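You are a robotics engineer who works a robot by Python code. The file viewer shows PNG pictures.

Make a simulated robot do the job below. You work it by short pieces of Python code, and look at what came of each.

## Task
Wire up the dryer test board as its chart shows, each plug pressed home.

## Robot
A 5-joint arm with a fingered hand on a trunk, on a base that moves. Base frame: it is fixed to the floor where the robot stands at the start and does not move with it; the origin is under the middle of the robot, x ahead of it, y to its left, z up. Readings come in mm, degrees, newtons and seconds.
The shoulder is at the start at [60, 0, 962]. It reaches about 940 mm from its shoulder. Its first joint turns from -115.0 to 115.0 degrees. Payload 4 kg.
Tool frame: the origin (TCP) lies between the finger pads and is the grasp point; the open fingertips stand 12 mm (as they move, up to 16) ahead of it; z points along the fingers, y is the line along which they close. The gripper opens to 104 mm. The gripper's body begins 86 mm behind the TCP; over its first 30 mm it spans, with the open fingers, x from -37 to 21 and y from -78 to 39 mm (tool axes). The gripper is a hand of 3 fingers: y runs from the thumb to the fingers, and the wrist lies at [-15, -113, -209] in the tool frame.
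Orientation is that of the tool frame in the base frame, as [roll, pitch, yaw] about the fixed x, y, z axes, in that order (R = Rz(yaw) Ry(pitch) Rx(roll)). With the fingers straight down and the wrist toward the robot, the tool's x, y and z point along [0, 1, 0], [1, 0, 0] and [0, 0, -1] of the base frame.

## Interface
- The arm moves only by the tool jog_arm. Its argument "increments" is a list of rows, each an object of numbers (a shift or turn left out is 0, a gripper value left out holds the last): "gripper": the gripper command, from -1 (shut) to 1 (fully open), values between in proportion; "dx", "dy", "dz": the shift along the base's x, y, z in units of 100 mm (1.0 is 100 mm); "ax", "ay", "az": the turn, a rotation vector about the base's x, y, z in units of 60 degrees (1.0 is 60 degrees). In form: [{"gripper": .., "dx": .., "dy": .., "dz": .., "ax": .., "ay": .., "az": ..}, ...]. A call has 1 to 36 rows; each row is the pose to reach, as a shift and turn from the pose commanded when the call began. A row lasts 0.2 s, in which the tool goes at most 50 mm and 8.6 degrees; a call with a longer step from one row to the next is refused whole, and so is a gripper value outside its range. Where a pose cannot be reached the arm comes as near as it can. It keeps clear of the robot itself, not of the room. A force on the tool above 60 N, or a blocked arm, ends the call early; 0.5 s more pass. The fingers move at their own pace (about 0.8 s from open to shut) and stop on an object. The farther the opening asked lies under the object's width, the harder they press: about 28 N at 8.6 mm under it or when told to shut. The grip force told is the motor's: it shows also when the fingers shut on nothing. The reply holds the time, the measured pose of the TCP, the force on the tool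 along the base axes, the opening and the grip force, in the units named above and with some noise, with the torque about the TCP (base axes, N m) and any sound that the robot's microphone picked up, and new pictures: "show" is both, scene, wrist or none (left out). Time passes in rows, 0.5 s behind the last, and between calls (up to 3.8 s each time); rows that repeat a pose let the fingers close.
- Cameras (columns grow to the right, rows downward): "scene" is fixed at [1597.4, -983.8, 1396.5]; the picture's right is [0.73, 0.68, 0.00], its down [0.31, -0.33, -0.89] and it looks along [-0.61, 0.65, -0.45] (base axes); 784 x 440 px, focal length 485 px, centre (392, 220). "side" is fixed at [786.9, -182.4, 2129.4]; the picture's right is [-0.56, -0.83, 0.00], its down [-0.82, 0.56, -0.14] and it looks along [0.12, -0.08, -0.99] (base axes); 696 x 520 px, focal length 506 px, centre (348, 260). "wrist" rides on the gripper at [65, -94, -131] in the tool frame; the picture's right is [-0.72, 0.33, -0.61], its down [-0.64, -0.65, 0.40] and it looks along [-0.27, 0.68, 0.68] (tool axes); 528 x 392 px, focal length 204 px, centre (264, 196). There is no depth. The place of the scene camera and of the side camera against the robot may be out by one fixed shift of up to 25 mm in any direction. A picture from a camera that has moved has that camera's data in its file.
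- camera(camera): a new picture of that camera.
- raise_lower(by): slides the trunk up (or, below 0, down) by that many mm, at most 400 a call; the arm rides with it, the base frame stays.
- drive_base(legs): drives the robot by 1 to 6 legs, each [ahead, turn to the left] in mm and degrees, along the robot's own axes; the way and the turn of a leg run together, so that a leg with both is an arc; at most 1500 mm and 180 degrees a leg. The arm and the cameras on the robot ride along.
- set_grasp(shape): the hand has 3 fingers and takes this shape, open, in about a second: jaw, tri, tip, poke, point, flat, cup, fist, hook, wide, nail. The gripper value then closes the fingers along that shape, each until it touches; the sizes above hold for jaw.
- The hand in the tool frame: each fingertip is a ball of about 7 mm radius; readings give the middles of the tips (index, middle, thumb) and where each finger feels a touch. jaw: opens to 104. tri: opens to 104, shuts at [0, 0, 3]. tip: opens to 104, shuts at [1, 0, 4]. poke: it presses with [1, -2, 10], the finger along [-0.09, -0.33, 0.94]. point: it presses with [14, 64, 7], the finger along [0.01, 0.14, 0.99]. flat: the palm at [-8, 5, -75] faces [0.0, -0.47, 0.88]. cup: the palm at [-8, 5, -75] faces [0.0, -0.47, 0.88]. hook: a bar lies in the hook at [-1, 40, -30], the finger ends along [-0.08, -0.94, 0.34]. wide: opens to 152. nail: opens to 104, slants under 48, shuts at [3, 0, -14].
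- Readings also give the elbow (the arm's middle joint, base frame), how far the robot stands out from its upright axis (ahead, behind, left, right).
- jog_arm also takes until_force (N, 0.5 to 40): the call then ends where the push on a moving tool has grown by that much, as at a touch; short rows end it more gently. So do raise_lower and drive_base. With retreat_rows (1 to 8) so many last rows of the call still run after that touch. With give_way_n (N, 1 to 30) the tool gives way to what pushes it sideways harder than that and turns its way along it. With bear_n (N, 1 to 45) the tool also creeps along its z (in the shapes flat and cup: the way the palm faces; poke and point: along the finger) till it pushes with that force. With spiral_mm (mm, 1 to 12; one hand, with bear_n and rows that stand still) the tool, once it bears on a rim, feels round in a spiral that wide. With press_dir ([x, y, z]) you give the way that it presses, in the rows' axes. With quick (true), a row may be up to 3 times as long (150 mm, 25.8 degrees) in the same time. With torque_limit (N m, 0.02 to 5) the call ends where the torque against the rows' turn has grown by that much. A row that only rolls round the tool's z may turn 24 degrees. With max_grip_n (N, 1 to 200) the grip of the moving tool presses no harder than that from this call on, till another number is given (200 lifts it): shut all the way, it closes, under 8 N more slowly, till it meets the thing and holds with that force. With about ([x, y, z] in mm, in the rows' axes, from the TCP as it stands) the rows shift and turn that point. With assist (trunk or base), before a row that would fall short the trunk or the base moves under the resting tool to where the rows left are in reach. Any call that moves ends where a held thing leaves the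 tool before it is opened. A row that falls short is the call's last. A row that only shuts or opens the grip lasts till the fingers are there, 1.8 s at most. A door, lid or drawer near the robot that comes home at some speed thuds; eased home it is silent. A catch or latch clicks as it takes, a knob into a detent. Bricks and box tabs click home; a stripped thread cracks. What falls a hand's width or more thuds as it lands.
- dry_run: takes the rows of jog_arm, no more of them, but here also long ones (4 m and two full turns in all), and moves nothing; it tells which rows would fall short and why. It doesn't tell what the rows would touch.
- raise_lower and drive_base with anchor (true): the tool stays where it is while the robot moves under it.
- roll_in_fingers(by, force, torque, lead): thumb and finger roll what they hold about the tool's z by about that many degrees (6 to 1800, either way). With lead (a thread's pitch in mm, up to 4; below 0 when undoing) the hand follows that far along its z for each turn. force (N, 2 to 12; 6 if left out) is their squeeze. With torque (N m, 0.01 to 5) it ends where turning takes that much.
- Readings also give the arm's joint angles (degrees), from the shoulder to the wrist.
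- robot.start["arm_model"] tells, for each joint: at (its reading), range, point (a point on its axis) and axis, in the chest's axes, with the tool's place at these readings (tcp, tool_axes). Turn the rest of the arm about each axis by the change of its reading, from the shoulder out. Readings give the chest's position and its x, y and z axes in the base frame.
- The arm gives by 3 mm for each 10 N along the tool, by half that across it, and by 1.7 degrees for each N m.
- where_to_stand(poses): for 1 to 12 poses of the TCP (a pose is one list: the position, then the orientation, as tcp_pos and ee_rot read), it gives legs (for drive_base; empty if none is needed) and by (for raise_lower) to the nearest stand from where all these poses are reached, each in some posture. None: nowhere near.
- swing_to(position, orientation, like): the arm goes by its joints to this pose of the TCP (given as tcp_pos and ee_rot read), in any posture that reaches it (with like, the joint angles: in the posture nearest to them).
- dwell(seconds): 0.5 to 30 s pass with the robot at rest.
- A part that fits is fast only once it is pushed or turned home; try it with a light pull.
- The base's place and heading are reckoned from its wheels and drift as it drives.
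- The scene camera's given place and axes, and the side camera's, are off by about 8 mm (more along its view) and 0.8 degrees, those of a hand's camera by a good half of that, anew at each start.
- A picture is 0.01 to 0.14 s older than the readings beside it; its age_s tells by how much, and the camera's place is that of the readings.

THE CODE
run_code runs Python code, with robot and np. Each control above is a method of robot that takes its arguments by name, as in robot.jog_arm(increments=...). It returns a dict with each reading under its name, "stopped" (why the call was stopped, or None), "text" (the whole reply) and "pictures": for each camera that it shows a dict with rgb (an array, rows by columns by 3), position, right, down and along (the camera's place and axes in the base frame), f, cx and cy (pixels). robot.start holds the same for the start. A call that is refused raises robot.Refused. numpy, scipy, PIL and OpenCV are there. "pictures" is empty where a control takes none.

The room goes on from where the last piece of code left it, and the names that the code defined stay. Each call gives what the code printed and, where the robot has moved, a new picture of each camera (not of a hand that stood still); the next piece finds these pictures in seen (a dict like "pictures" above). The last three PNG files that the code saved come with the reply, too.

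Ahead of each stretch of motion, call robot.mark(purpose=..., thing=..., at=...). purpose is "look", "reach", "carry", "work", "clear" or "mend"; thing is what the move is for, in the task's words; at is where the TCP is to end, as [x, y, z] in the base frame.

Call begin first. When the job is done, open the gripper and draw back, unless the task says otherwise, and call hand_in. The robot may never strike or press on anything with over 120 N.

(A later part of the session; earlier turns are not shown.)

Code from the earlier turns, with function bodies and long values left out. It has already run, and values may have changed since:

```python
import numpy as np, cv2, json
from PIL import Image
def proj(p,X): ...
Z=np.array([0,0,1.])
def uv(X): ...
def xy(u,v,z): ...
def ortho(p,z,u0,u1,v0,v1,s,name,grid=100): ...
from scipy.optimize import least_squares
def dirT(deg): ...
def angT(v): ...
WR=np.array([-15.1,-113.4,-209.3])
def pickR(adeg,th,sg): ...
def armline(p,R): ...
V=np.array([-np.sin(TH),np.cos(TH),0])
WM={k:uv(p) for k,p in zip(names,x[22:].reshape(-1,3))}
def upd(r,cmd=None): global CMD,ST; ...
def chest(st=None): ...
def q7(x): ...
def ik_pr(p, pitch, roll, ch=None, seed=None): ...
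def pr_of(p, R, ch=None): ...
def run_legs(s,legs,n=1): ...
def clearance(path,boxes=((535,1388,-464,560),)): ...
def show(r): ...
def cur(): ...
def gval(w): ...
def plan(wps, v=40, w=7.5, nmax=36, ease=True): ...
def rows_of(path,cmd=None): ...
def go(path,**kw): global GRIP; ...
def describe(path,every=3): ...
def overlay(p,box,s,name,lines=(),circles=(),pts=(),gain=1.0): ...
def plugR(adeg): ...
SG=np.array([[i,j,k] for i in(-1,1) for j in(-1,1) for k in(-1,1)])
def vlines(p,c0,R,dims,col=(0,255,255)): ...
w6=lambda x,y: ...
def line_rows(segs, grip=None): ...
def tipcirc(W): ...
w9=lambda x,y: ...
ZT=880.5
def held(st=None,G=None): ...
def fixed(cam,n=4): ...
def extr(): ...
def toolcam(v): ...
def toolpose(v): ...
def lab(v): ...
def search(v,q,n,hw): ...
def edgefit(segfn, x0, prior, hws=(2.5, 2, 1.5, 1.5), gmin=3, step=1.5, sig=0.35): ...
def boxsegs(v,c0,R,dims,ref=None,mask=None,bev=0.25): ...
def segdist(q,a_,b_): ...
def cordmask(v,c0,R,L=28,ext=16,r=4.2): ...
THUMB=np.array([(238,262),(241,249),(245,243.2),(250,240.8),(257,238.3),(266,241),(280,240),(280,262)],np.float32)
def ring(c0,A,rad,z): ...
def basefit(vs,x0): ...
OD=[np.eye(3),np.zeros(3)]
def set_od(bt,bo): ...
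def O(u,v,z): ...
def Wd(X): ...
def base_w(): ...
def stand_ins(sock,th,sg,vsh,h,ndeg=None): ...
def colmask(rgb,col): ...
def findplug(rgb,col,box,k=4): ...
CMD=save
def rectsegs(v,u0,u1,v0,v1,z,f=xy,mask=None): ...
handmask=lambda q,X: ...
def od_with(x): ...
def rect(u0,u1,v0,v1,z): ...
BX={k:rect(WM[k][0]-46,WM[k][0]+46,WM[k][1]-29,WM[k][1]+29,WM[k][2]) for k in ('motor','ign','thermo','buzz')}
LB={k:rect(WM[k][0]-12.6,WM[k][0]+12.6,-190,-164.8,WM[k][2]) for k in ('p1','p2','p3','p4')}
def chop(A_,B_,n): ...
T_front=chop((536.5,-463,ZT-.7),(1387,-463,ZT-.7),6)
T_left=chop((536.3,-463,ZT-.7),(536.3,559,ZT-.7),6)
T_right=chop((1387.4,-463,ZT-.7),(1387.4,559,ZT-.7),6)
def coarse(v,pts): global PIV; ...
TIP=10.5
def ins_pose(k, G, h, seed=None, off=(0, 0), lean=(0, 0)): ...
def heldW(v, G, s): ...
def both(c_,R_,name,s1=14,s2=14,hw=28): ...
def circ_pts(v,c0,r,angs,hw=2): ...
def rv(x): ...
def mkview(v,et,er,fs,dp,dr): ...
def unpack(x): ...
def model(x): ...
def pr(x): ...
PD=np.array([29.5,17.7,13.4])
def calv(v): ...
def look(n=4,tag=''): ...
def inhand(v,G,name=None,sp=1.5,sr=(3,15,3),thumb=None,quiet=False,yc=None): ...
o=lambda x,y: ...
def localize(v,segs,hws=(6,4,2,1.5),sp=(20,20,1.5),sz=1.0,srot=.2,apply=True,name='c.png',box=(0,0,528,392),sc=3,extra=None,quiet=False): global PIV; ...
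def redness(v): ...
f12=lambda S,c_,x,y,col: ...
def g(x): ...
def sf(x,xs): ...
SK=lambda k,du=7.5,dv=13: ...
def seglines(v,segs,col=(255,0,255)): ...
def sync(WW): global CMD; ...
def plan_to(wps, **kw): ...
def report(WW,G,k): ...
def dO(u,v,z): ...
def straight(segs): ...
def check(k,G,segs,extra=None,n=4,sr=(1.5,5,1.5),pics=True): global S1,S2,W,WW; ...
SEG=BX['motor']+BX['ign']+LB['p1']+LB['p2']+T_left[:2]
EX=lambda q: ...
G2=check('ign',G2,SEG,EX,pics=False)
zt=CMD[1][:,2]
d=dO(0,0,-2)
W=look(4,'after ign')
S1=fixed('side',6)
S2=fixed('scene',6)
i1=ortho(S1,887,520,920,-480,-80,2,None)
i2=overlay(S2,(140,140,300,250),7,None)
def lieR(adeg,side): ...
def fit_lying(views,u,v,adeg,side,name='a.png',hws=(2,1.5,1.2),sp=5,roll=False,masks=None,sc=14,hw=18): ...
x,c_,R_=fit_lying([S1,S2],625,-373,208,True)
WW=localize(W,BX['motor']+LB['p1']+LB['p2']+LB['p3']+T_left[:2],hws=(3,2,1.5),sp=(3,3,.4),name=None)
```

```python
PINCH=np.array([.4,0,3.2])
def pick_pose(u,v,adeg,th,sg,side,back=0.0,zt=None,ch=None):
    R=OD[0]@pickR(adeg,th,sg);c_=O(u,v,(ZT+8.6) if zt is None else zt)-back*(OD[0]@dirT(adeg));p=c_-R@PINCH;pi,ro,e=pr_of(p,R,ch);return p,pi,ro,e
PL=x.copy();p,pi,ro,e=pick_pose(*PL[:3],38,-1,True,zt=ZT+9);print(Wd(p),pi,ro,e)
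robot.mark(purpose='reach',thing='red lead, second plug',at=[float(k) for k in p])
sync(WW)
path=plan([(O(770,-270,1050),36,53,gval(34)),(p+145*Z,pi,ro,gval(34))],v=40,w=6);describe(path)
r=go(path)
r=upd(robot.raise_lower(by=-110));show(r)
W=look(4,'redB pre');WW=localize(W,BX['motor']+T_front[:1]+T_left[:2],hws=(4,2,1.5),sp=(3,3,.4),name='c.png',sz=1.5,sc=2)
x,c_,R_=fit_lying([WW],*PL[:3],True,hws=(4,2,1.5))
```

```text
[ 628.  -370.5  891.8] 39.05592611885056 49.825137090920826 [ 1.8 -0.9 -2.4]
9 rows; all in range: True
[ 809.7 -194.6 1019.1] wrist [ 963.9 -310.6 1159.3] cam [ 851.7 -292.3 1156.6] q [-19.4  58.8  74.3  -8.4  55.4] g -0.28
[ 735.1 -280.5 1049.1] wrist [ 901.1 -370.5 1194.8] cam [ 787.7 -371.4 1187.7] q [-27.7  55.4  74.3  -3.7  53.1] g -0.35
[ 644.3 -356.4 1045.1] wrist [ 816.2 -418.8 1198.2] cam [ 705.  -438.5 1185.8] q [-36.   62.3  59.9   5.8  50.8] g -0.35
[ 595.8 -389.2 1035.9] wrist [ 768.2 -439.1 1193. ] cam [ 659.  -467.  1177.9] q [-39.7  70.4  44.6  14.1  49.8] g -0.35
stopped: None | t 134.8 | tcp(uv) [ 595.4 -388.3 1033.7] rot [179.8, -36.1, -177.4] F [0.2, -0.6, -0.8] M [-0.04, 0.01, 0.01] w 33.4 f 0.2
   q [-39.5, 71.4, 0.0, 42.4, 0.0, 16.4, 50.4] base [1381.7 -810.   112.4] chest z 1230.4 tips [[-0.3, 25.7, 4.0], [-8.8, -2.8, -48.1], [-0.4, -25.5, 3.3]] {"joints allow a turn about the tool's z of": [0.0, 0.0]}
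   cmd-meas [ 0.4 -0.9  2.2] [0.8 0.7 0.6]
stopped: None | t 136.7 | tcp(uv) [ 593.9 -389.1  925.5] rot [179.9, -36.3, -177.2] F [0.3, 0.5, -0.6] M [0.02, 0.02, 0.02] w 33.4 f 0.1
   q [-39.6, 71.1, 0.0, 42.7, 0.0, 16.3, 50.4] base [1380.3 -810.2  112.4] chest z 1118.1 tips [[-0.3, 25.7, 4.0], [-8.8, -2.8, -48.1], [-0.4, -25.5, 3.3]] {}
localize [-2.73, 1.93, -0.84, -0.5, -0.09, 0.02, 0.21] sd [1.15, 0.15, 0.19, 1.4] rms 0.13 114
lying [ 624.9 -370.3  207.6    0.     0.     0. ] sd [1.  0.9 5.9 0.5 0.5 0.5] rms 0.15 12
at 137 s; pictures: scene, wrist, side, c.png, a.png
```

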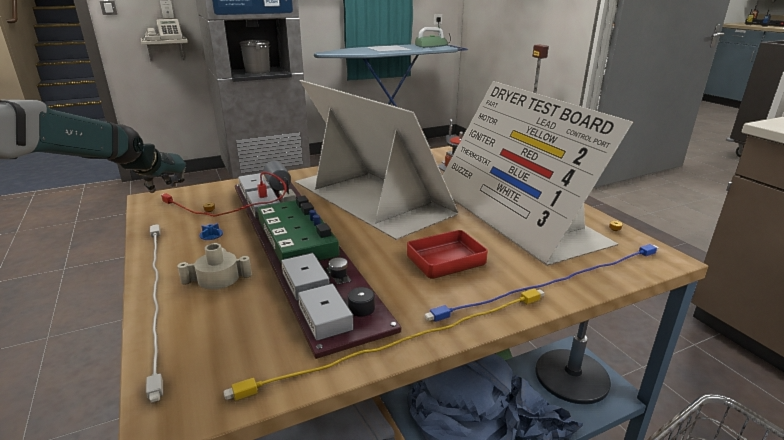

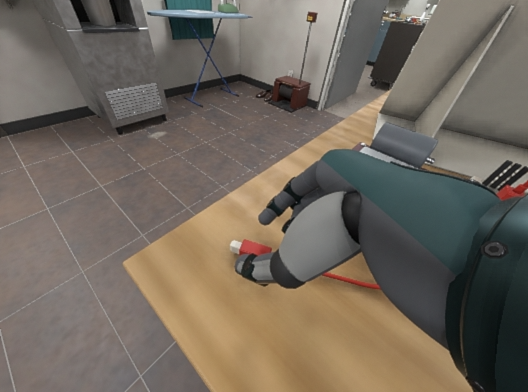

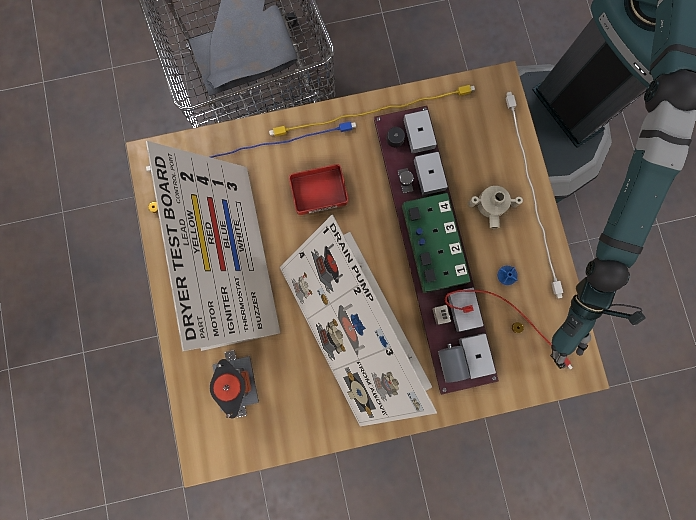

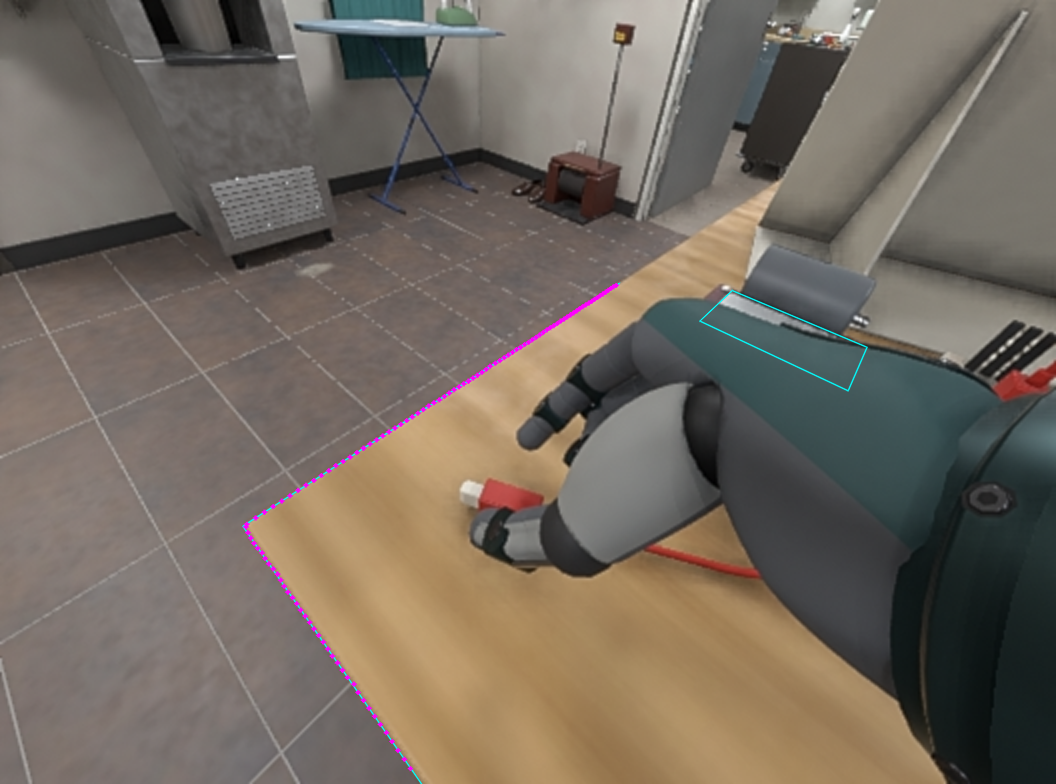

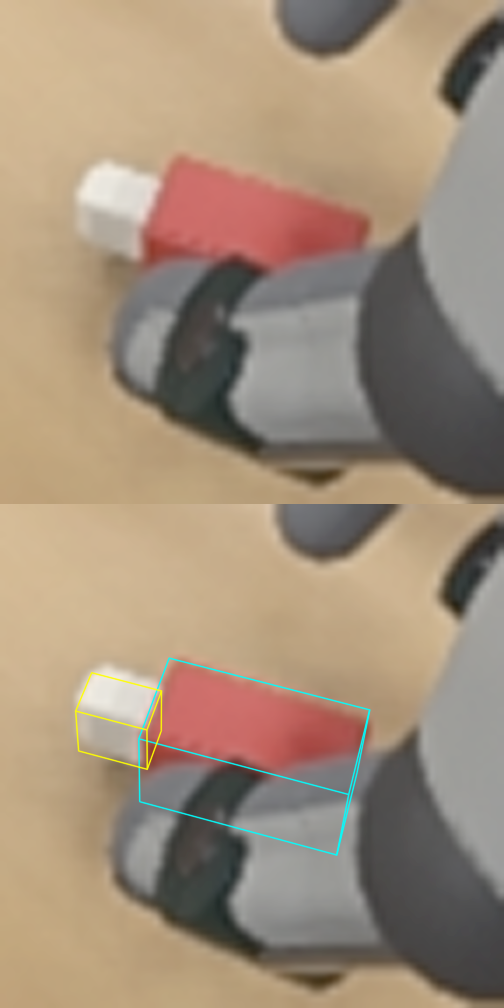

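```python
THO=np.array([(233,268),(236,259),(242,254.5),(251,253),(256,255),(262,254),(272,252),(278,243),(300,240),(300,290),(236,290)],np.float32)
inpoly=lambda P,m=1:(lambda q:cv2.pointPolygonTest(P,(float(q[0]),float(q[1])),True)>-m)
x,c_,R_=fit_lying([WW],*PL[:3],True,hws=(2,1.5,1.2),masks=[inpoly(THO)],name=None)
PL=np.r_[(x[:2]*2+PL[:2])/3,(x[2]+PL[2])/2];sync(WW)
p,pi,ro,e=pick_pose(*PL[:3],38,-1,True,zt=ZT+9.2,back=.5);print(Wd(p),Wd(CMD[0]),pi,ro,e)
path=plan_to([(p+12*Z,pi,ro),(p,pi,ro)],v=8,w=2)
r=go(path,until_force=3)
if not r['stopped']:
    d=np.zeros(3);r=go(straight([(d,5,gval(22)),(d,5,gval(12)),(d,5,-1),(d,5,-1),(d,5,-1)]))
W=look(4,'redB closed');WW=localize(W,T_front[:1]+T_left[:2],hws=(3,2,1.5),sp=(3,3,.2),name=None,sz=.7)
pw,Rw=toolpose(WW);G0=(Rw.T@(xy(*PL[:2],ZT+PD[1]/2)-pw),Rw.T@lieR(PL[2],True));print(G0[0])
overlay(toolcam(W),(215,205,295,270),12,'a.png',vlines(toolcam(W),*G0,PD),gain=1.4);
```

```text
lying [ 625.5 -370.7  204.2    0.7   -0.3   -0. ] sd [0.2 0.2 0.7 0.5 0.5 0.5] rms 0.20 58
[ 628.2 -369.8  892. ] [ 630.1 -372.3  925.3] 39.048843320516234 50.299914981128694 [ 1.4 -0.8 -2. ]
stopped: None | t 138.5 | tcp(uv) [ 593.1 -386.3  892.7] rot [178.9, -36.7, -176.8] F [-0.1, 0.4, 2.5] M [-0.07, 0.01, 0.02] w 33.4 f 0.1
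   q [-39.5, 75.4, 0.0, 40.1, 0.0, 13.6, 50.4] base [1380.6 -810.3  112.4] chest z 1118.2 tips [[-0.3, 25.7, 4.0], [-8.8, -2.8, -48.1], [0.4, -25.7, 2.8]] {'touch': [None, None, [-4.4, -27.7, 12.4]], "joints allow a turn about the tool's z of": [0.0, 0.0]}
   cmd-meas [ 0.1 -0.3 -1.6] [-0.   0.1  0.3]
stopped: None | t 140.4 | tcp(uv) [ 590.8 -386.8  891.6] rot [178.9, -36.7, -176.8] F [-0.5, 0.7, 1.3] M [-0.01, -0.02, -0.01] w 14.0 f 28.3
   q [-39.5, 75.5, 0.0, 40.1, 0.0, 13.6, 50.4] base [1380.3 -810.2  112.4] chest z 1118.1 tips [[0.7, 10.2, 2.3], [-8.1, -2.2, -58.8], [1.8, -12.0, 0.8]] {'mean force': [0.18, -0.38, 1.46], 'touch': [[0.7, 7.3, 1.9], None, [1.3, -6.5, 2.5]], "joints allow a turn about the tool's z of": [0.0, 0.0]}
   cmd-meas [ 2.5  0.3 -0.5] [-0.   0.1  0.3]
localize [-1.82, -0.37, -0.13, -0.1, -0.13, 0.05, 0.13] sd [0.74, 0.09, 0.14, 0.68] rms 0.10 114
[ 1.2 -0.5  4.2]
at 140 s; pictures: scene, wrist, side, a.png
```

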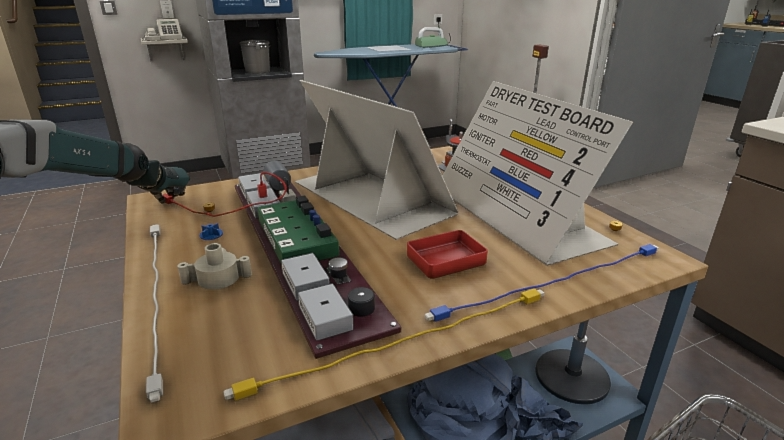

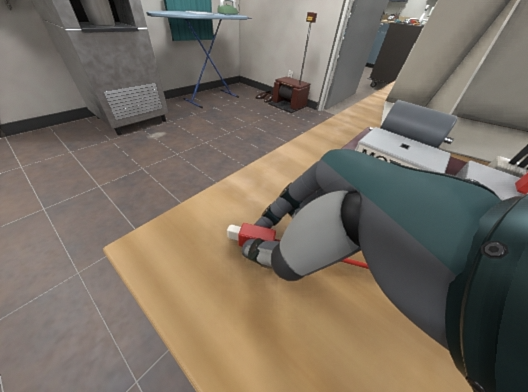

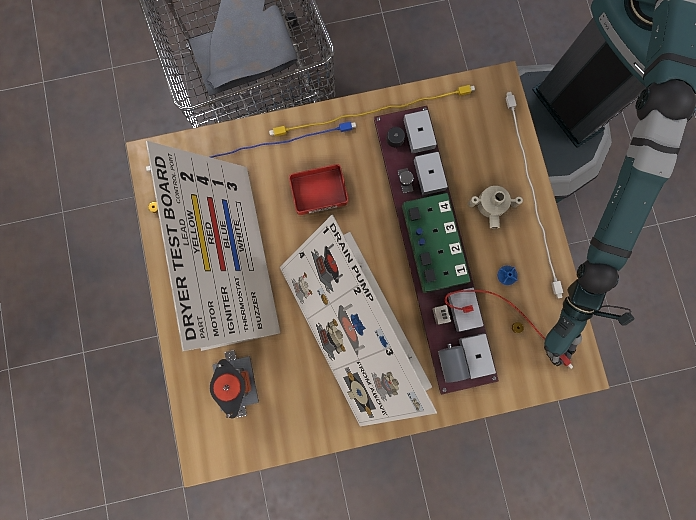

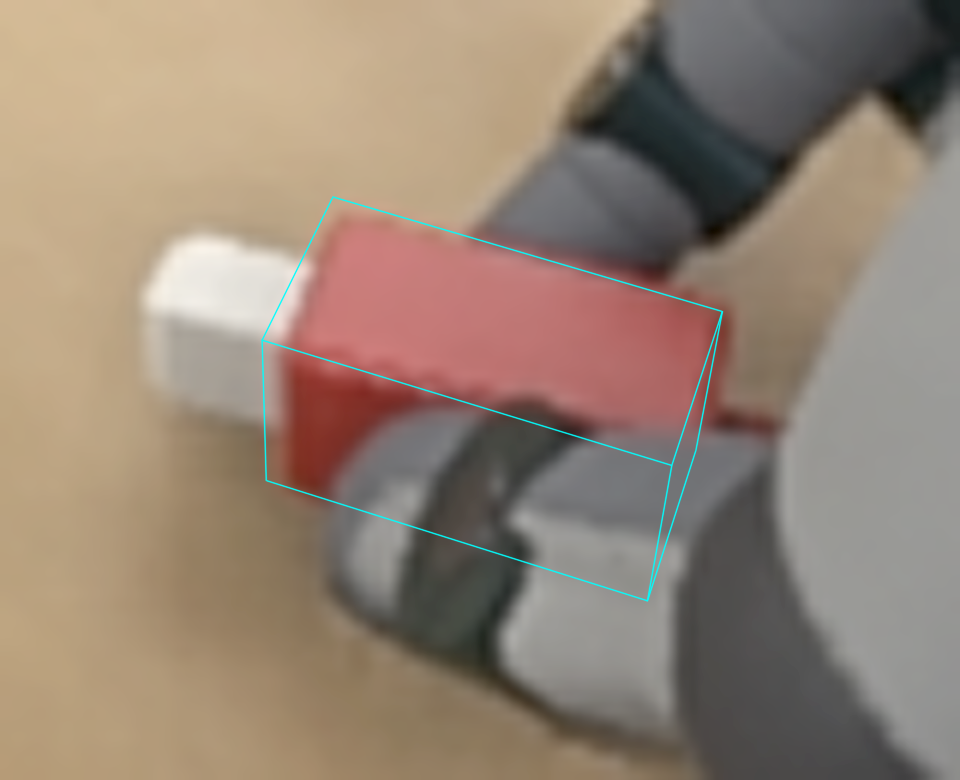

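```python
THUMB_S=np.array([(241,256),(242.5,246),(246.5,240.7),(251,238.8),(256,239),(259,237.8),(264,240.2),(279,241),(281,230),(300,230),(300,275),(241,275)],np.float32)
TIPD=np.array([TIP,11,6.5])
def inhand(v,G,name=None,sp=1.5,sr=(3,15,3),thumb=None,quiet=False,yc=None,hws=(2,1.5,1.2),extra=None):
    tv=toolcam(v);side=abs(G[1][1,2])>.7;th=(THUMB_S if side else THUMB) if thumb is None else thumb
    if yc is None:
        t=v['st'].get('touch');yc=(t[0][1]+t[2][1])/2 if t and t[0] and t[2] else .6;yc=.5*yc+.3
    g=lambda x:(G[0]+x[:3],rv(x[3:6])@G[1],PD)
    def sf(x,xs):
        c1,R1,_=g(xs);cm=cordmask(tv,c1,R1);tm=inpoly(th)
        if G[1][0,0]>0:
            hull=cv2.convexHull(proj(tv,c1+R1[:,0]*(PD[0]/2+TIP/2)+(SG*TIPD/2)@R1.T).astype(np.float32))[:,0];hm=inpoly(hull,.5)
            cm=lambda q,X: False if (tv['position']-c1)@R1[:,0]<PD[0]/2 else hm(q)
        return boxsegs(tv,*g(x),ref=g(xs),mask=lambda q,X: cm(q,X) or tm(q) or (extra is not None and extra(q)))
    s=edgefit(sf,np.zeros(6),lambda x:np.r_[x[0]/sp,(G[0][1]+x[1]-yc)/.4,x[2]/sp,x[3:]/np.array(sr)],hws=hws,step=1)
    c0,R,_=g(s.x);a_=R[:,0]
    if not quiet: print('in hand: centre',c0,'tilt %.1f'%np.degrees(np.arcsin(a_[2])),'axis y %.1f'%np.degrees(np.arcsin(a_[1])),'spin %.1f'%np.degrees(np.arcsin(R[1,1 if side else 2])),'change',s.x,'sd',s.sd,'rms %.2f'%s.rms,len(s.M))
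    im=overlay(tv,(222,205,284,265),11,name,vlines(tv,c0,R,PD)+vlines(tv,c0+R[:,0]*(PD[0]/2+TIP/2),R,TIPD,(255,0,255)),pts=[(m[2],(255,255,0)) for m in s.M],gain=1.5)
    return (c0,R),im
Gc,im=inhand(W,G0,hws=(3,2,1.5),sp=3);Gc,im=inhand(W,Gc,'a.png')
for yaw in (3,6,10,15,25):
    print(yaw,robot.dry_run(increments=[dict(dz=.5,az=yaw/60)])['text'].split('\n')[0])
print(base_w())
```

```text
in hand: centre [ 1.1 -0.9  1.9] tilt 37.4 axis y -4.4 spin -3.9 change [-0.1 -0.3 -2.2 -2.1 -0.6 -4.8] sd [0.2 0.3 0.4 0.9 0.7 0.6] rms 0.26 89
in hand: centre [ 1.2 -0.9  1.9] tilt 37.4 axis y -4.4 spin -4.3 change [ 0.  -0.  -0.1 -0.4  0.1 -0.2] sd [0.2 0.3 0.4 0.9 0.7 0.6] rms 0.24 88
3 would fall short: row 1 (row 1: the arm is stretched; short by 11.0 mm and 2.0 degrees; no clear posture reaches the last pose from here; it does with the tool turned by [7.0, 12.0, -6.0] degrees about the base axes; with assist the robot looks for a place from which the rows are in reach)
6 would fall short: row 1 (row 1: the arm is stretched; short by 31.0 mm and 5.0 degrees; no clear posture reaches the last pose from here; with assist the robot looks for a place from which the rows are in reach)
10 would fall short: row 1 (row 1: the arm is stretched; short by 42.0 mm and 9.0 degrees; no clear posture reaches the last pose from here; it does with the base 200.0 mm ahead and 0.0 to the left; with assist the robot looks for a place from which the rows are in reach)
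15 would fall short: row 1 (row 1: the arm is stretched; short by 42.0 mm and 15.0 degrees; no clear posture reaches the last pose from here; with assist the robot looks for a place from which the rows are in reach)
25 would fall short: row 1 (row 1: the arm is stretched; short by 45.0 mm and 24.0 degrees; no clear posture reaches the last pose from here; with assist the robot looks for a place from which the rows are in reach)
[1404.9 -815.1  110.7]
at 140 s; pictures: scene, wrist, side, a.png
```

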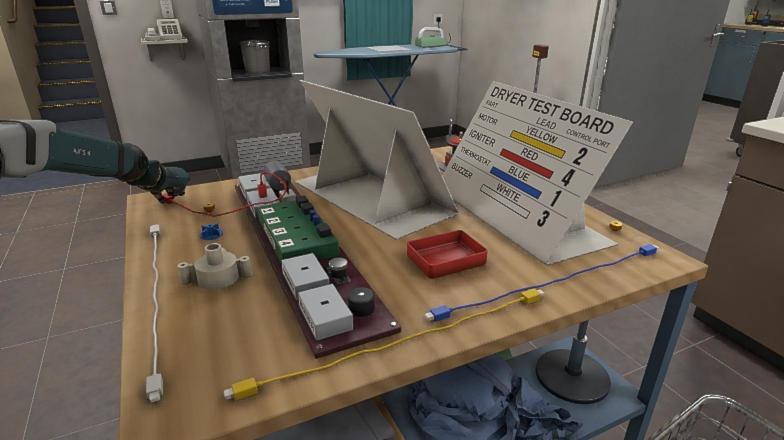

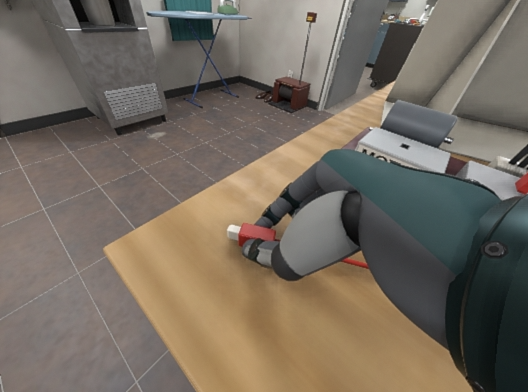

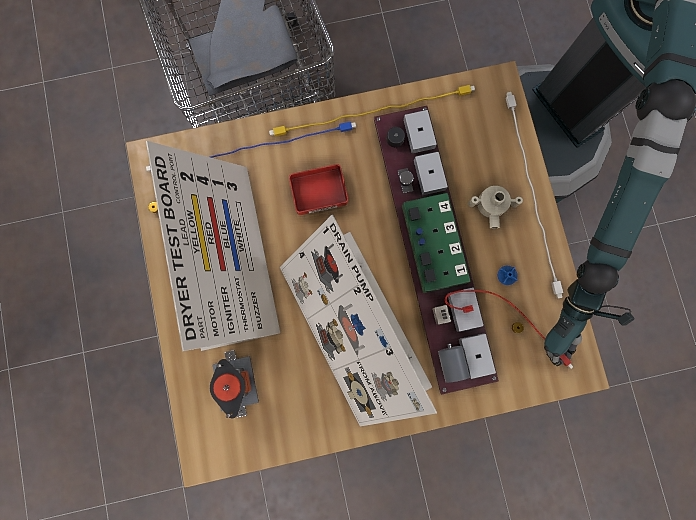

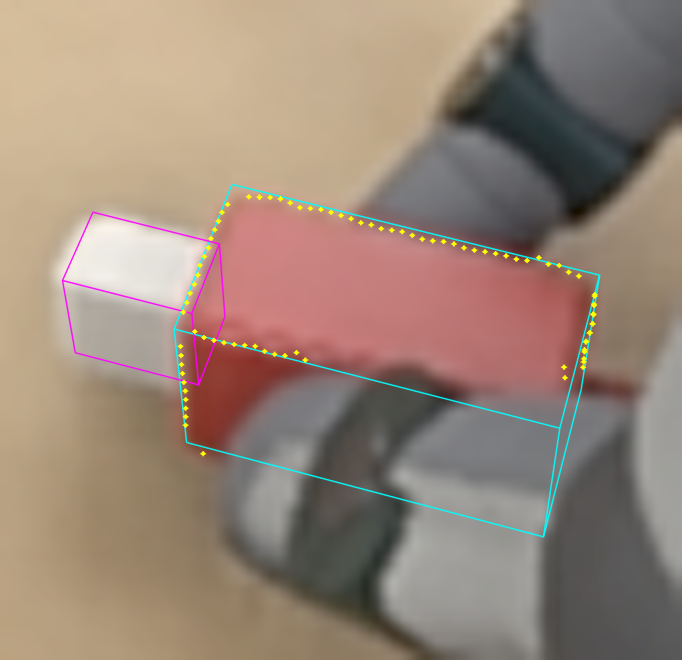

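```python
robot.mark(purpose='carry',thing='red lead, second plug',at=[float(k) for k in O(1041,-141,945)])
sync(WW);p,pi,ro=cur()
path=plan([(p+dO(2,0,35),pi,ro),(O(660,-362,1030),42,45),(O(790,-330,1190),58,10),(O(980,-300,1150),78,-35),(O(1105,-290,1005),90,-52)],v=36,w=7);describe(path,4)
dr=robot.dry_run(increments=rows_of(path));print(dr['text'].split('\n')[0])
r=go(path)
W=look(2,'redB anchor');Gc,im=inhand(W,Gc,'a.png',hws=(3,2,1.5))
```

```text
23 rows; all in range: True
[ 592.6 -386.3  908.8] wrist [ 764.7 -436.4 1066.1] cam [ 655.2 -463.4 1051.5] q [-39.5  73.   41.9  14.4  50.5] g -1.00
[ 629.6 -376.3 1044.2] wrist [ 788.2 -426.6 1215.1] cam [ 682.3 -457.9 1188.5] q [-37.8  57.   48.1  27.6  43.5] g -1.00
[ 704.5 -355.1 1162.1] wrist [ 822.7 -400.  1364.3] cam [ 735.8 -445.8 1307. ] q [-34.2  52.5  32.4  57.3  23. ] g -1.00
[ 813.4 -329.  1183.8] wrist [ 872.6 -362.2 1412.5] cam [ 828.1 -424.5 1328.4] q [-28.8  49.4  30.   75.4  -6. ] g -1.00
[ 940.8 -307.3 1149.3] wrist [ 943.6 -321.6 1387.3] cam [ 947.2 -394.  1299.8] q [-21.5  39.3  51.9  76.8 -34.9] g -1.00
[1037.7 -295.9 1049.2] wrist [1009.9 -286.9 1286. ] cam [1033.7 -366.3 1208.1] q [-14.4  37.3  71.7  68.5 -49.2] g -1.00
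[1065.8 -293.7 1004.1] wrist [1031.4 -276.4 1239.5] cam [1058.  -358.4 1165.3] q [-12.   39.   76.5  64.5 -52. ] g -1.00
every row is in reach
stopped: None | t 145.6 | tcp(uv) [1069.2 -295.9 1004.7] rot [-143.0, -0.1, -114.7] F [0.5, -0.8, -0.1] M [-0.02, 0.0, -0.02] w 13.8 f 28.2
   q [-11.9, 38.7, 0.0, 77.1, 0.0, 64.3, -52.3] base [1380.4 -810.1  112.4] chest z 1118.2 tips [[0.7, 10.2, 2.3], [-7.8, -2.4, -58.4], [2.4, -11.8, 1.8]] {'touch': [[0.0, 7.4, 1.9], None, [1.9, -7.0, 2.4]], "joints allow a turn about the tool's z of": [0.0, 0.0]}
   cmd-meas [-3.4  2.1 -0.6] [ 0.1 -0.  -0.2]
in hand: centre [ 1.3 -1.2  2.3] tilt 34.7 axis y -1.6 spin 0.6 change [ 0.1 -0.3  0.4  2.3  2.5  5.2] sd [0.2 0.3 0.4 0.7 0.9 0.7] rms 0.23 91
at 146 s; pictures: scene, wrist, side, a.png
```

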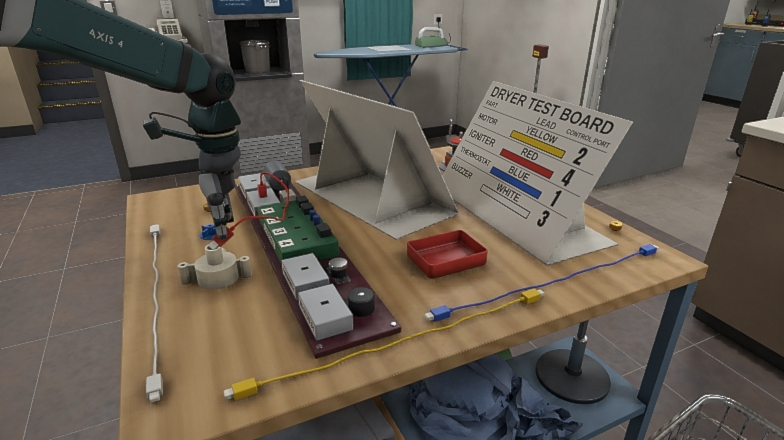

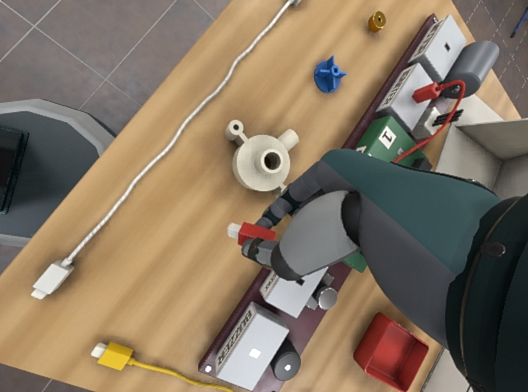

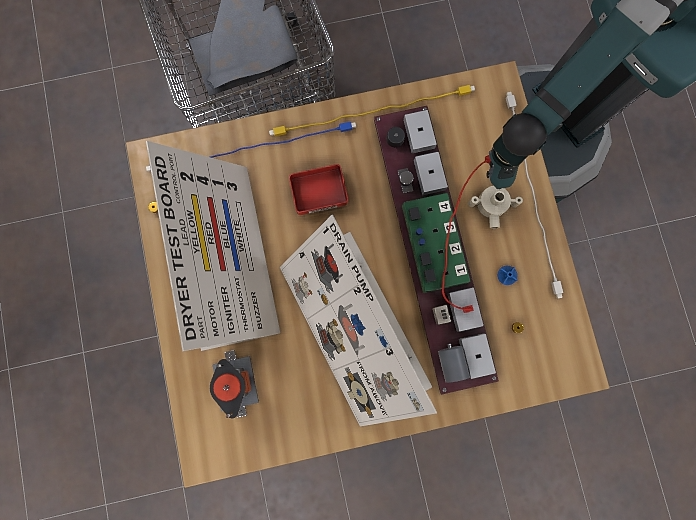

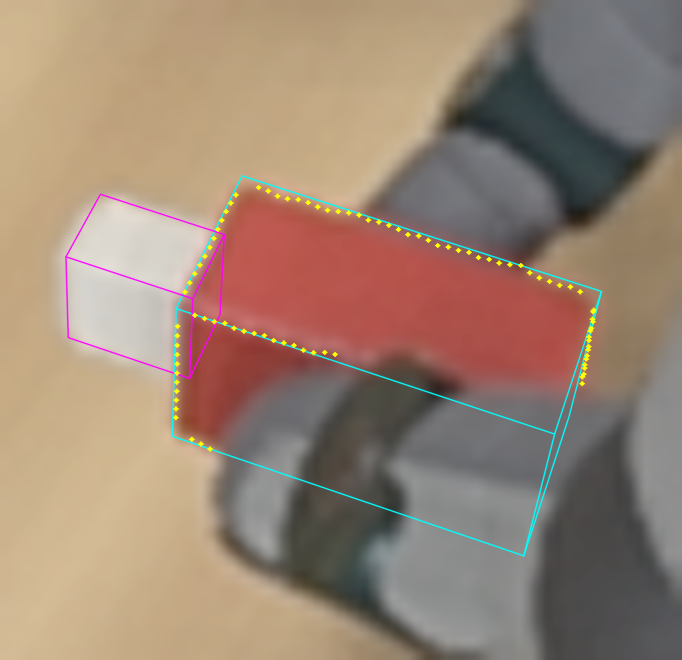

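```python
SEG_R=BX['thermo']+BX['buzz']+BX['motor']+BX['ign']+LB['p1']+T_front+T_right[:1]
WW=localize(W,SEG_R,hws=(5,3,2,1.5),sp=(5,5,.5),name=None,sz=1.5);b0=base_w();print(b0)
def stand_G(k,G,ndeg,vsh,h):
    # stand from which the held plug G goes upright into socket k; ndeg: way the fingers point (table axes)
    best=None
    for yaw in (0,180):
        wv=dirT(90+yaw);Rp=np.stack([-Z,wv,np.cross(-Z,wv)],1);R=Rp@G[1].T
        if best is None or R[:,2]@dirT(ndeg)>best[:,2]@dirT(ndeg): best=R
    R=best;p=xy(WM[k][0],WM[k][1],WM[k][2]+15)-R@G[0];w,d,el=armline(p,R);D=(uv(w)[1]-vsh)/(d@V);sh=w-D*d
    return np.array([*uv(sh-60*dirT(h))[:2],h]),D
Gp=(Gc[0],rv([0,1.5,0])@Gc[1]);print(np.degrees(np.arcsin(Gp[1][2,0])))
e,D=stand_G('p4',Gp,90,-772,203);print(e,D)
def turn_arc(s,e,sign):
    f=lambda x:run_legs(s,[(0,x[0]),(x[1],e[2]-s[2]-x[0])])[-1][:2]-e[:2]
    brg=np.degrees(np.arctan2(e[1]-s[1],e[0]-s[0]))+(180 if sign<0 else 0);brg=e[2]+(brg-e[2]+180)%360-180
    x=least_squares(f,[2*brg-e[2]-s[2],sign*np.hypot(*(e[:2]-s[:2]))]).x;return [[0,float(x[0])],[float(x[1]),float(e[2]-s[2]-x[0])]]
legs=turn_arc(b0,e,-1);pp=run_legs(b0,legs,10);print(legs,clearance(pp))
def anchor_check(pp):
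    w=Wd(CMD[0]+CMD[1]@WR);out=[]
    for u,v,h in pp:
        sh=np.array([u,v])+60*np.array([np.cos(np.radians(h)),np.sin(np.radians(h))]);d=w[:2]-sh
        out.append((np.hypot(np.hypot(*d),w[2]-chest()[0][2]),(np.degrees(np.arctan2(d[1],d[0]))-h+180)%360-180))
    out=np.array(out);print('wrist distance',out[:,0].min().round(),out[:,0].max().round(),'joint 1',out[:,1].min().round(),out[:,1].max().round())
anchor_check(pp)
```

```text
localize [-1.35, -1.5, 0.01, 1.02, 0.58, 0.3, -0.0] sd [0.09, 0.13, 0.19, 0.04] rms 0.24 472
[1406.3 -813.7  110.7]
33.22861063557775
[1649.1 -748.6  203. ] 636.8438141014859
[[0, 76.26811899813954], [-252.2677601616729, 15.991426858835041]] 12.683183325521156
wrist distance 591.0 734.0 joint 1 -71.0 4.0
at 146 s; pictures: none, as the robot has not moved
```

```python
for vsh in (-700,-720,-740):
    for h in (200,215,230,245):
        e,D=stand_G('p4',Gp,90,vsh,h);legs=turn_arc(b0,e,-1);pp=run_legs(b0,legs,10);print(vsh,h,e,round(D),np.round(legs).tolist(),'clear',round(clearance(pp)),end=' ');anchor_check(pp)
    for h in (60,80,100):
        e,D=stand_G('p4',Gp,90,vsh,h);legs=turn_arc(b0,e,1);pp=run_legs(b0,legs,10);print(vsh,h,e,round(D),np.round(legs).tolist(),'clear',round(clearance(pp)),end=' ');anchor_check(pp)
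```

```text
-700 200 [1582.7 -679.5  200. ] 538 [[0.0, 124.0], [-225.0, -35.0]] clear -36 wrist distance 590.0 675.0 joint 1 -118.0 -2.0
-700 215 [1575.5 -665.6  215. ] 538 [[0.0, 117.0], [-225.0, -12.0]] clear -40 wrist distance 590.0 668.0 joint 1 -111.0 -1.0
-700 230 [1564.9 -654.   230. ] 538 [[0.0, 110.0], [-225.0, 10.0]] clear -45 wrist distance 590.0 661.0 joint 1 -104.0 -0.0
-700 245 [1551.7 -645.6  245. ] 538 [[0.0, 103.0], [-225.0, 32.0]] clear -47 wrist distance 590.0 654.0 joint 1 -108.0 1.0
-700 60 [1496.3 -752.    60. ] 538 [[0.0, -102.0], [113.0, 51.0]] clear 2 wrist distance 595.0 674.0 joint 1 23.0 118.0
-700 80 [1515.9 -759.1   80. ] 538 [[0.0, -138.0], [142.0, 107.0]] clear 9 wrist distance 596.0 709.0 joint 1 27.0 151.0
-700 100 [1536.7 -759.1  100. ] 538 [[0.0, -165.0], [196.0, 155.0]] clear 15 wrist distance 598.0 741.0 joint 1 30.0 177.0
-720 200 [1601.5 -699.5  200. ] 566 [[0.0, 110.0], [-227.0, -21.0]] clear -21 wrist distance 590.0 664.0 joint 1 -104.0 -0.0
-720 215 [1594.2 -685.6  215. ] 566 [[0.0, 103.0], [-227.0, 1.0]] clear -19 wrist distance 590.0 664.0 joint 1 -97.0 1.0
-720 230 [1583.7 -674.   230. ] 566 [[0.0, 96.0], [-227.0, 24.0]] clear -27 wrist distance 590.0 664.0 joint 1 -94.0 1.0
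-720 245 [1570.5 -665.6  245. ] 566 [[0.0, 88.0], [-227.0, 46.0]] clear -27 wrist distance 590.0 667.0 joint 1 -109.0 2.0
-720 60 [1515.1 -772.    60. ] 566 [[0.0, -129.0], [126.0, 78.0]] clear 9 wrist distance 596.0 703.0 joint 1 26.0 143.0
-720 80 [1534.7 -779.1   80. ] 566 [[0.0, -161.0], [166.0, 130.0]] clear 18 wrist distance 597.0 736.0 joint 1 30.0 172.0
-720 100 [1555.5 -779.1  100. ] 566 [[0.0, -185.0], [233.0, 174.0]] clear 13 wrist distance 599.0 769.0 joint 1 -166.0 178.0
-740 200 [1620.3 -719.5  200. ] 593 [[0.0, 97.0], [-234.0, -8.0]] clear -2 wrist distance 590.0 691.0 joint 1 -91.0 1.0
-740 215 [1613.  -705.6  215. ] 593 [[0.0, 89.0], [-234.0, 15.0]] clear 0 wrist distance 590.0 691.0 joint 1 -84.0 2.0
-740 230 [1602.4 -694.   230. ] 593 [[0.0, 82.0], [-234.0, 37.0]] clear -3 wrist distance 591.0 691.0 joint 1 -94.0 3.0
-740 245 [1589.2 -685.6  245. ] 593 [[0.0, 74.0], [-234.0, 60.0]] clear -14 wrist distance 591.0 691.0 joint 1 -109.0 4.0
-740 60 [1533.9 -792.    60. ] 593 [[0.0, -151.0], [148.0, 101.0]] clear 9 wrist distance 597.0 731.0 joint 1 29.0 164.0
-740 80 [1553.5 -799.1   80. ] 593 [[0.0, -179.0], [199.0, 149.0]] clear 9 wrist distance 598.0 763.0 joint 1 -171.0 176.0
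-740 100 [1574.3 -799.1  100. ] 593 [[0.0, -201.0], [281.0, 190.0]] clear 11 wrist distance 600.0 799.0 joint 1 -169.0 173.0
at 146 s; pictures: none, as the robot has not moved
```

```python
e,D=stand_G('p4',Gp,90,-752,210);legs=turn_arc(b0,e,-1);pp=run_legs(b0,legs,10);print(e,D,legs,clearance(pp))
L,t=legs[1];l1=[legs[0],[L*.8,t*.8]];anchor_check(run_legs(b0,l1,10))
r=upd(robot.drive_base(legs=l1,anchor=True));show(r);print(base_w(),Wd(r['tcp_pos']))
W=look(2,'redB moved');Gc,im=inhand(W,Gc,'a.png',hws=(3,2,1.5))
```

```text
[1627.1 -722.   210. ] 609.4129617839822 [[0, 84.33997826883866], [-239.77594293472384, 14.91956758813592]] 11.082758022246765
wrist distance 591.0 691.0 joint 1 -79.0 3.0
stopped: None | t 161.7 | tcp(uv) [1048.4 -304.8 1003.6] rot [-143.0, 0.1, -112.7] F [0.2, 0.0, -0.7] M [0.02, -0.02, -0.01] w 12.8 f 27.9
   q [72.3, 66.9, 0.0, 25.6, 0.0, 87.4, -43.1] base [1554.7 -740.4 -152.3] chest z 1118.9 tips [[2.4, 8.7, 2.3], [-7.8, -2.4, -58.4], [2.0, -13.0, 1.5]] {'touch': [[1.5, 6.6, 2.6], None, [2.4, -7.8, 1.5]]}
[1582.4 -748.9 -153.9] [1088.7 -299.1 1004.5]
in hand: centre [ 1.3 -1.6  3.2] tilt 34.3 axis y -2.0 spin -1.9 change [ 0.  -0.4  0.9 -1.8  0.5 -1.8] sd [0.2 0.3 0.4 0.6 1.  0.7] rms 0.23 86
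at 162 s; pictures: scene, wrist, side, a.png
```

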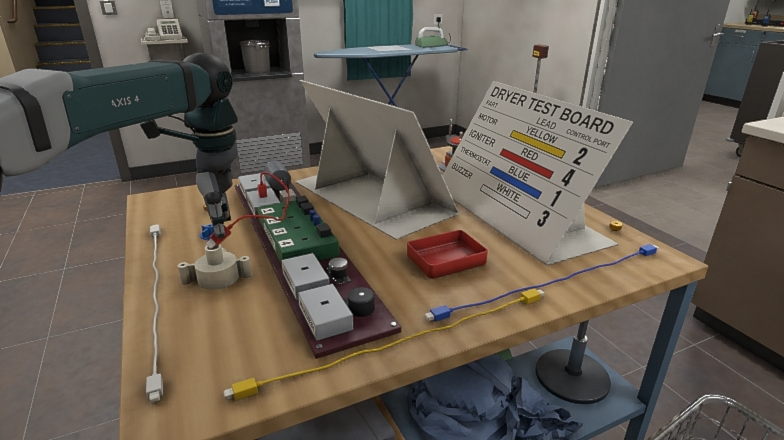

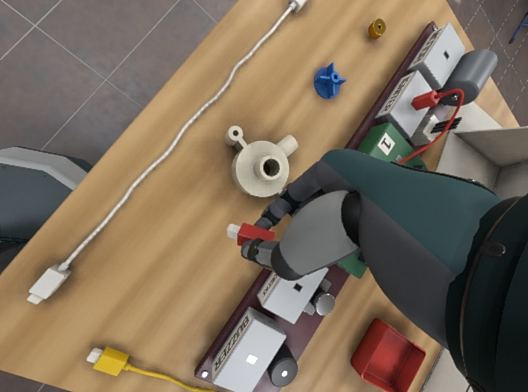

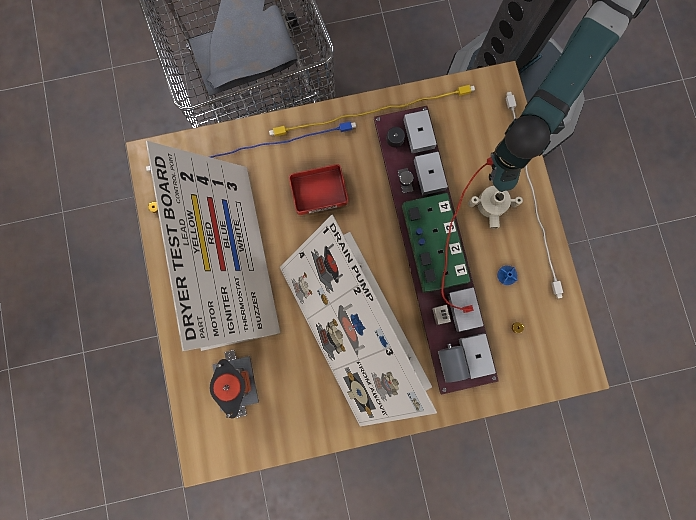

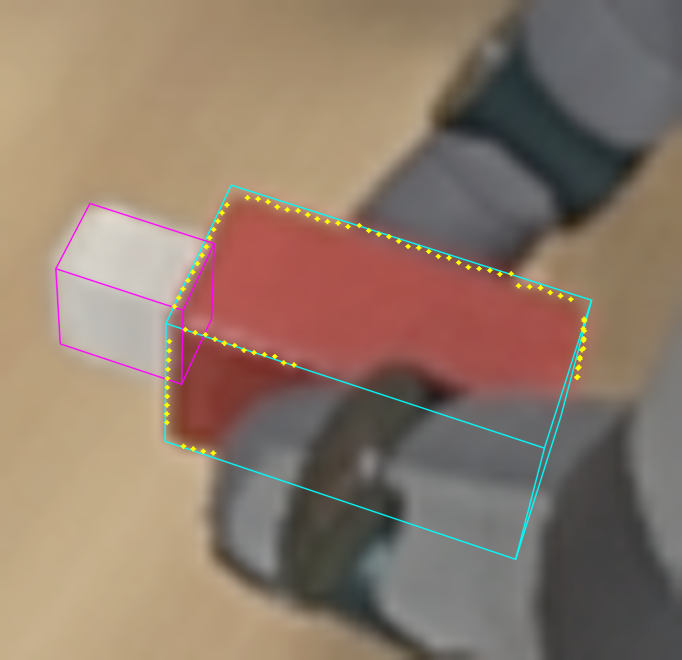

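```python
def base_w(): c0,A=chest();return np.array([*Wd(c0)[:2],angT(OD[0].T@A[:,0])%360])
ODs=[OD[0].copy(),OD[1].copy()]
coarse(W,[(WM['buzz'],(253,358.5)),(WM['thermo'],(298,286.5)),(WM['motor'],(448,56)),((1276.5,-420.3,893.9),(50,281.5))])
WW=localize(W,SEG_R,hws=(3,2,1.5),sp=(5,5,.5),name='c.png',sz=1.5,sc=2);b0=base_w();print(b0)
def yaw_at(k,G,b,ndeg):
    # yaw error of the upright plug if the base stood at b
    sh=xy(b[0],b[1],0)+60*dirT(b[2]);e,D=stand_G(k,G,ndeg,uv(sh)[1],b[2]);s2=xy(e[0],e[1],0)+60*dirT(b[2])
    R=None;S=xy(*WM[k][:2],0);return ((angT(S-sh)-angT(S-s2))+180)%360-180,D
for L in (0,-20,-40,-60): b=run_legs(b0,[(L,0)])[-1];print(L,yaw_at('p4',Gc,b,90),clearance([b]))
```

```text
coarse [-13.6  -5.6   1.2] 2.4706382301742345
localize [0.18, -0.96, 0.1, 0.21, 0.38, 0.27, -0.02] sd [0.1, 0.14, 0.19, 0.05] rms 0.23 457
[1586.2 -753.7  204.9]
0 (np.float64(-1.6070372643855535), np.float64(621.8452206254001)) 21.68573113063684
-20 (np.float64(-0.19915290969618127), np.float64(610.6719923619559)) 20.374192398583748
-40 (np.float64(1.1929767018761481), np.float64(599.4987640985113)) 20.24708613896666
-60 (np.float64(2.5681619311506836), np.float64(588.3255358350668)) 27.029564780473414
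at 162 s; pictures: c.png
```

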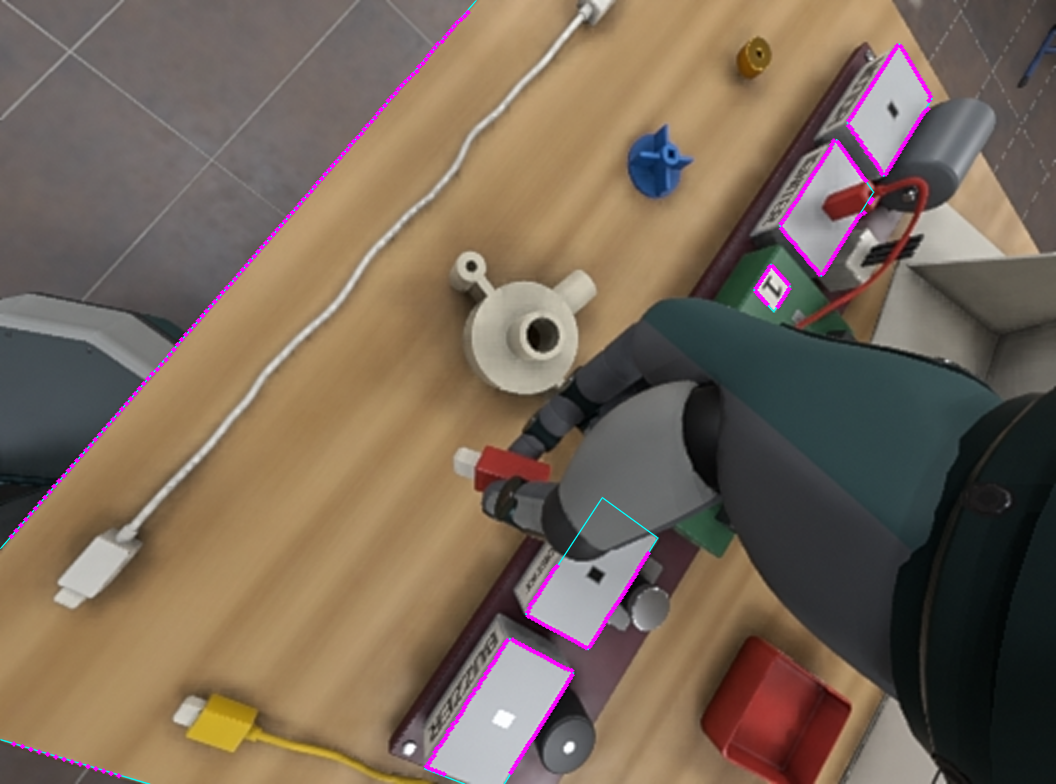

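```python
sync(WW);p,pi,ro,ye=ins_pose('p4',Gc,22);print(Wd(p),pi,ro,ye,ik_pr(p,pi,ro))
path=plan([(O(1070,-225,1025),58,-56),(p+[0,0,22],pi+5,ro+2),(p,pi,ro)],v=25,w=6.5);describe(path)
r=go(path)
W=look(4,'redB over');Gc,im=inhand(W,Gc,'b.png',hws=(3,2,1.5));S1=fixed('side',4);S2=fixed('scene',4)
CB=rect(852.5,1072,-192,-84,WM['p1'][2])
overlay(W,(0,0,528,392),3,'a.png',[(proj(W,O(*A_)),proj(W,O(*B_)),(0,255,255)) for A_,B_ in BX['thermo']+BX['ign']+BX['motor']+CB+LB['p4']+LB['p3']+LB['p2']+SK('p4')]);
```

```text
[1038.9 -142.8  980.2] 25.398578363349827 -66.01020117356045 -1.4789271648031814 [ 75.2  54.1   0.   72.6   0.  -11.3 -66. ]
12 rows; all in range: True
[1045.1 -299.1 1008.8] wrist [1019.9 -293.8 1245.9] cam [1048.1 -370.8 1167.1] q [ 72.2  63.   32.   81.6 -44.4] g -1.00
[1025.5 -264.5 1022.2] wrist [1049.4 -314.5 1254.2] cam [1067.9 -367.7 1155.5] q [ 72.7  51.   52.9  55.2 -51.9] g -1.00
[1002.9 -216.6 1022.7] wrist [1072.3 -320.5 1225.9] cam [1074.6 -345.3 1115. ] q [ 73.8  47.7  63.6  29.9 -58.1] g -1.00
[ 978.4 -159.9 1006.1] wrist [1082.  -309.3 1160.5] cam [1066.1 -304.  1048. ] q [ 75.2  52.5  65.9   5.1 -63. ] g -1.00
[ 977.5 -157.7  979.4] wrist [1093.9 -323.1 1105.8] cam [1070.8 -303.4  996.3] q [ 75.2  54.1  72.6 -11.3 -66. ] g -1.00
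stopped: None | t 164.9 | tcp(uv) [ 977.6 -159.   979.2] rot [177.0, 55.3, -114.4] F [-0.3, -0.7, -0.2] M [0.03, 0.01, 0.0] w 12.9 f 27.9
   q [75.3, 53.7, 0.0, 73.1, 0.0, -11.0, -66.0] base [1554.5 -740.5 -152.3] chest z 1118.9 tips [[2.4, 8.7, 2.3], [-7.8, -2.4, -58.4], [0.2, -12.9, 2.7]] {'touch': [[1.3, 6.4, 3.1], None, [1.3, -8.7, 2.3]], "joints allow a turn about the tool's z of": [0.0, 0.0]}
   cmd-meas [-0.2  1.3  0.2] [0.3 0.3 0.1]
in hand: centre [ 0.7 -1.2  4. ] tilt 34.0 axis y -2.3 spin -0.7 change [-0.6  0.5  0.8  1.1  0.2  0.4] sd [0.2 0.3 0.4 0.8 0.7 0.8] rms 0.21 81
at 165 s; pictures: scene, wrist, side, b.png, a.png
```

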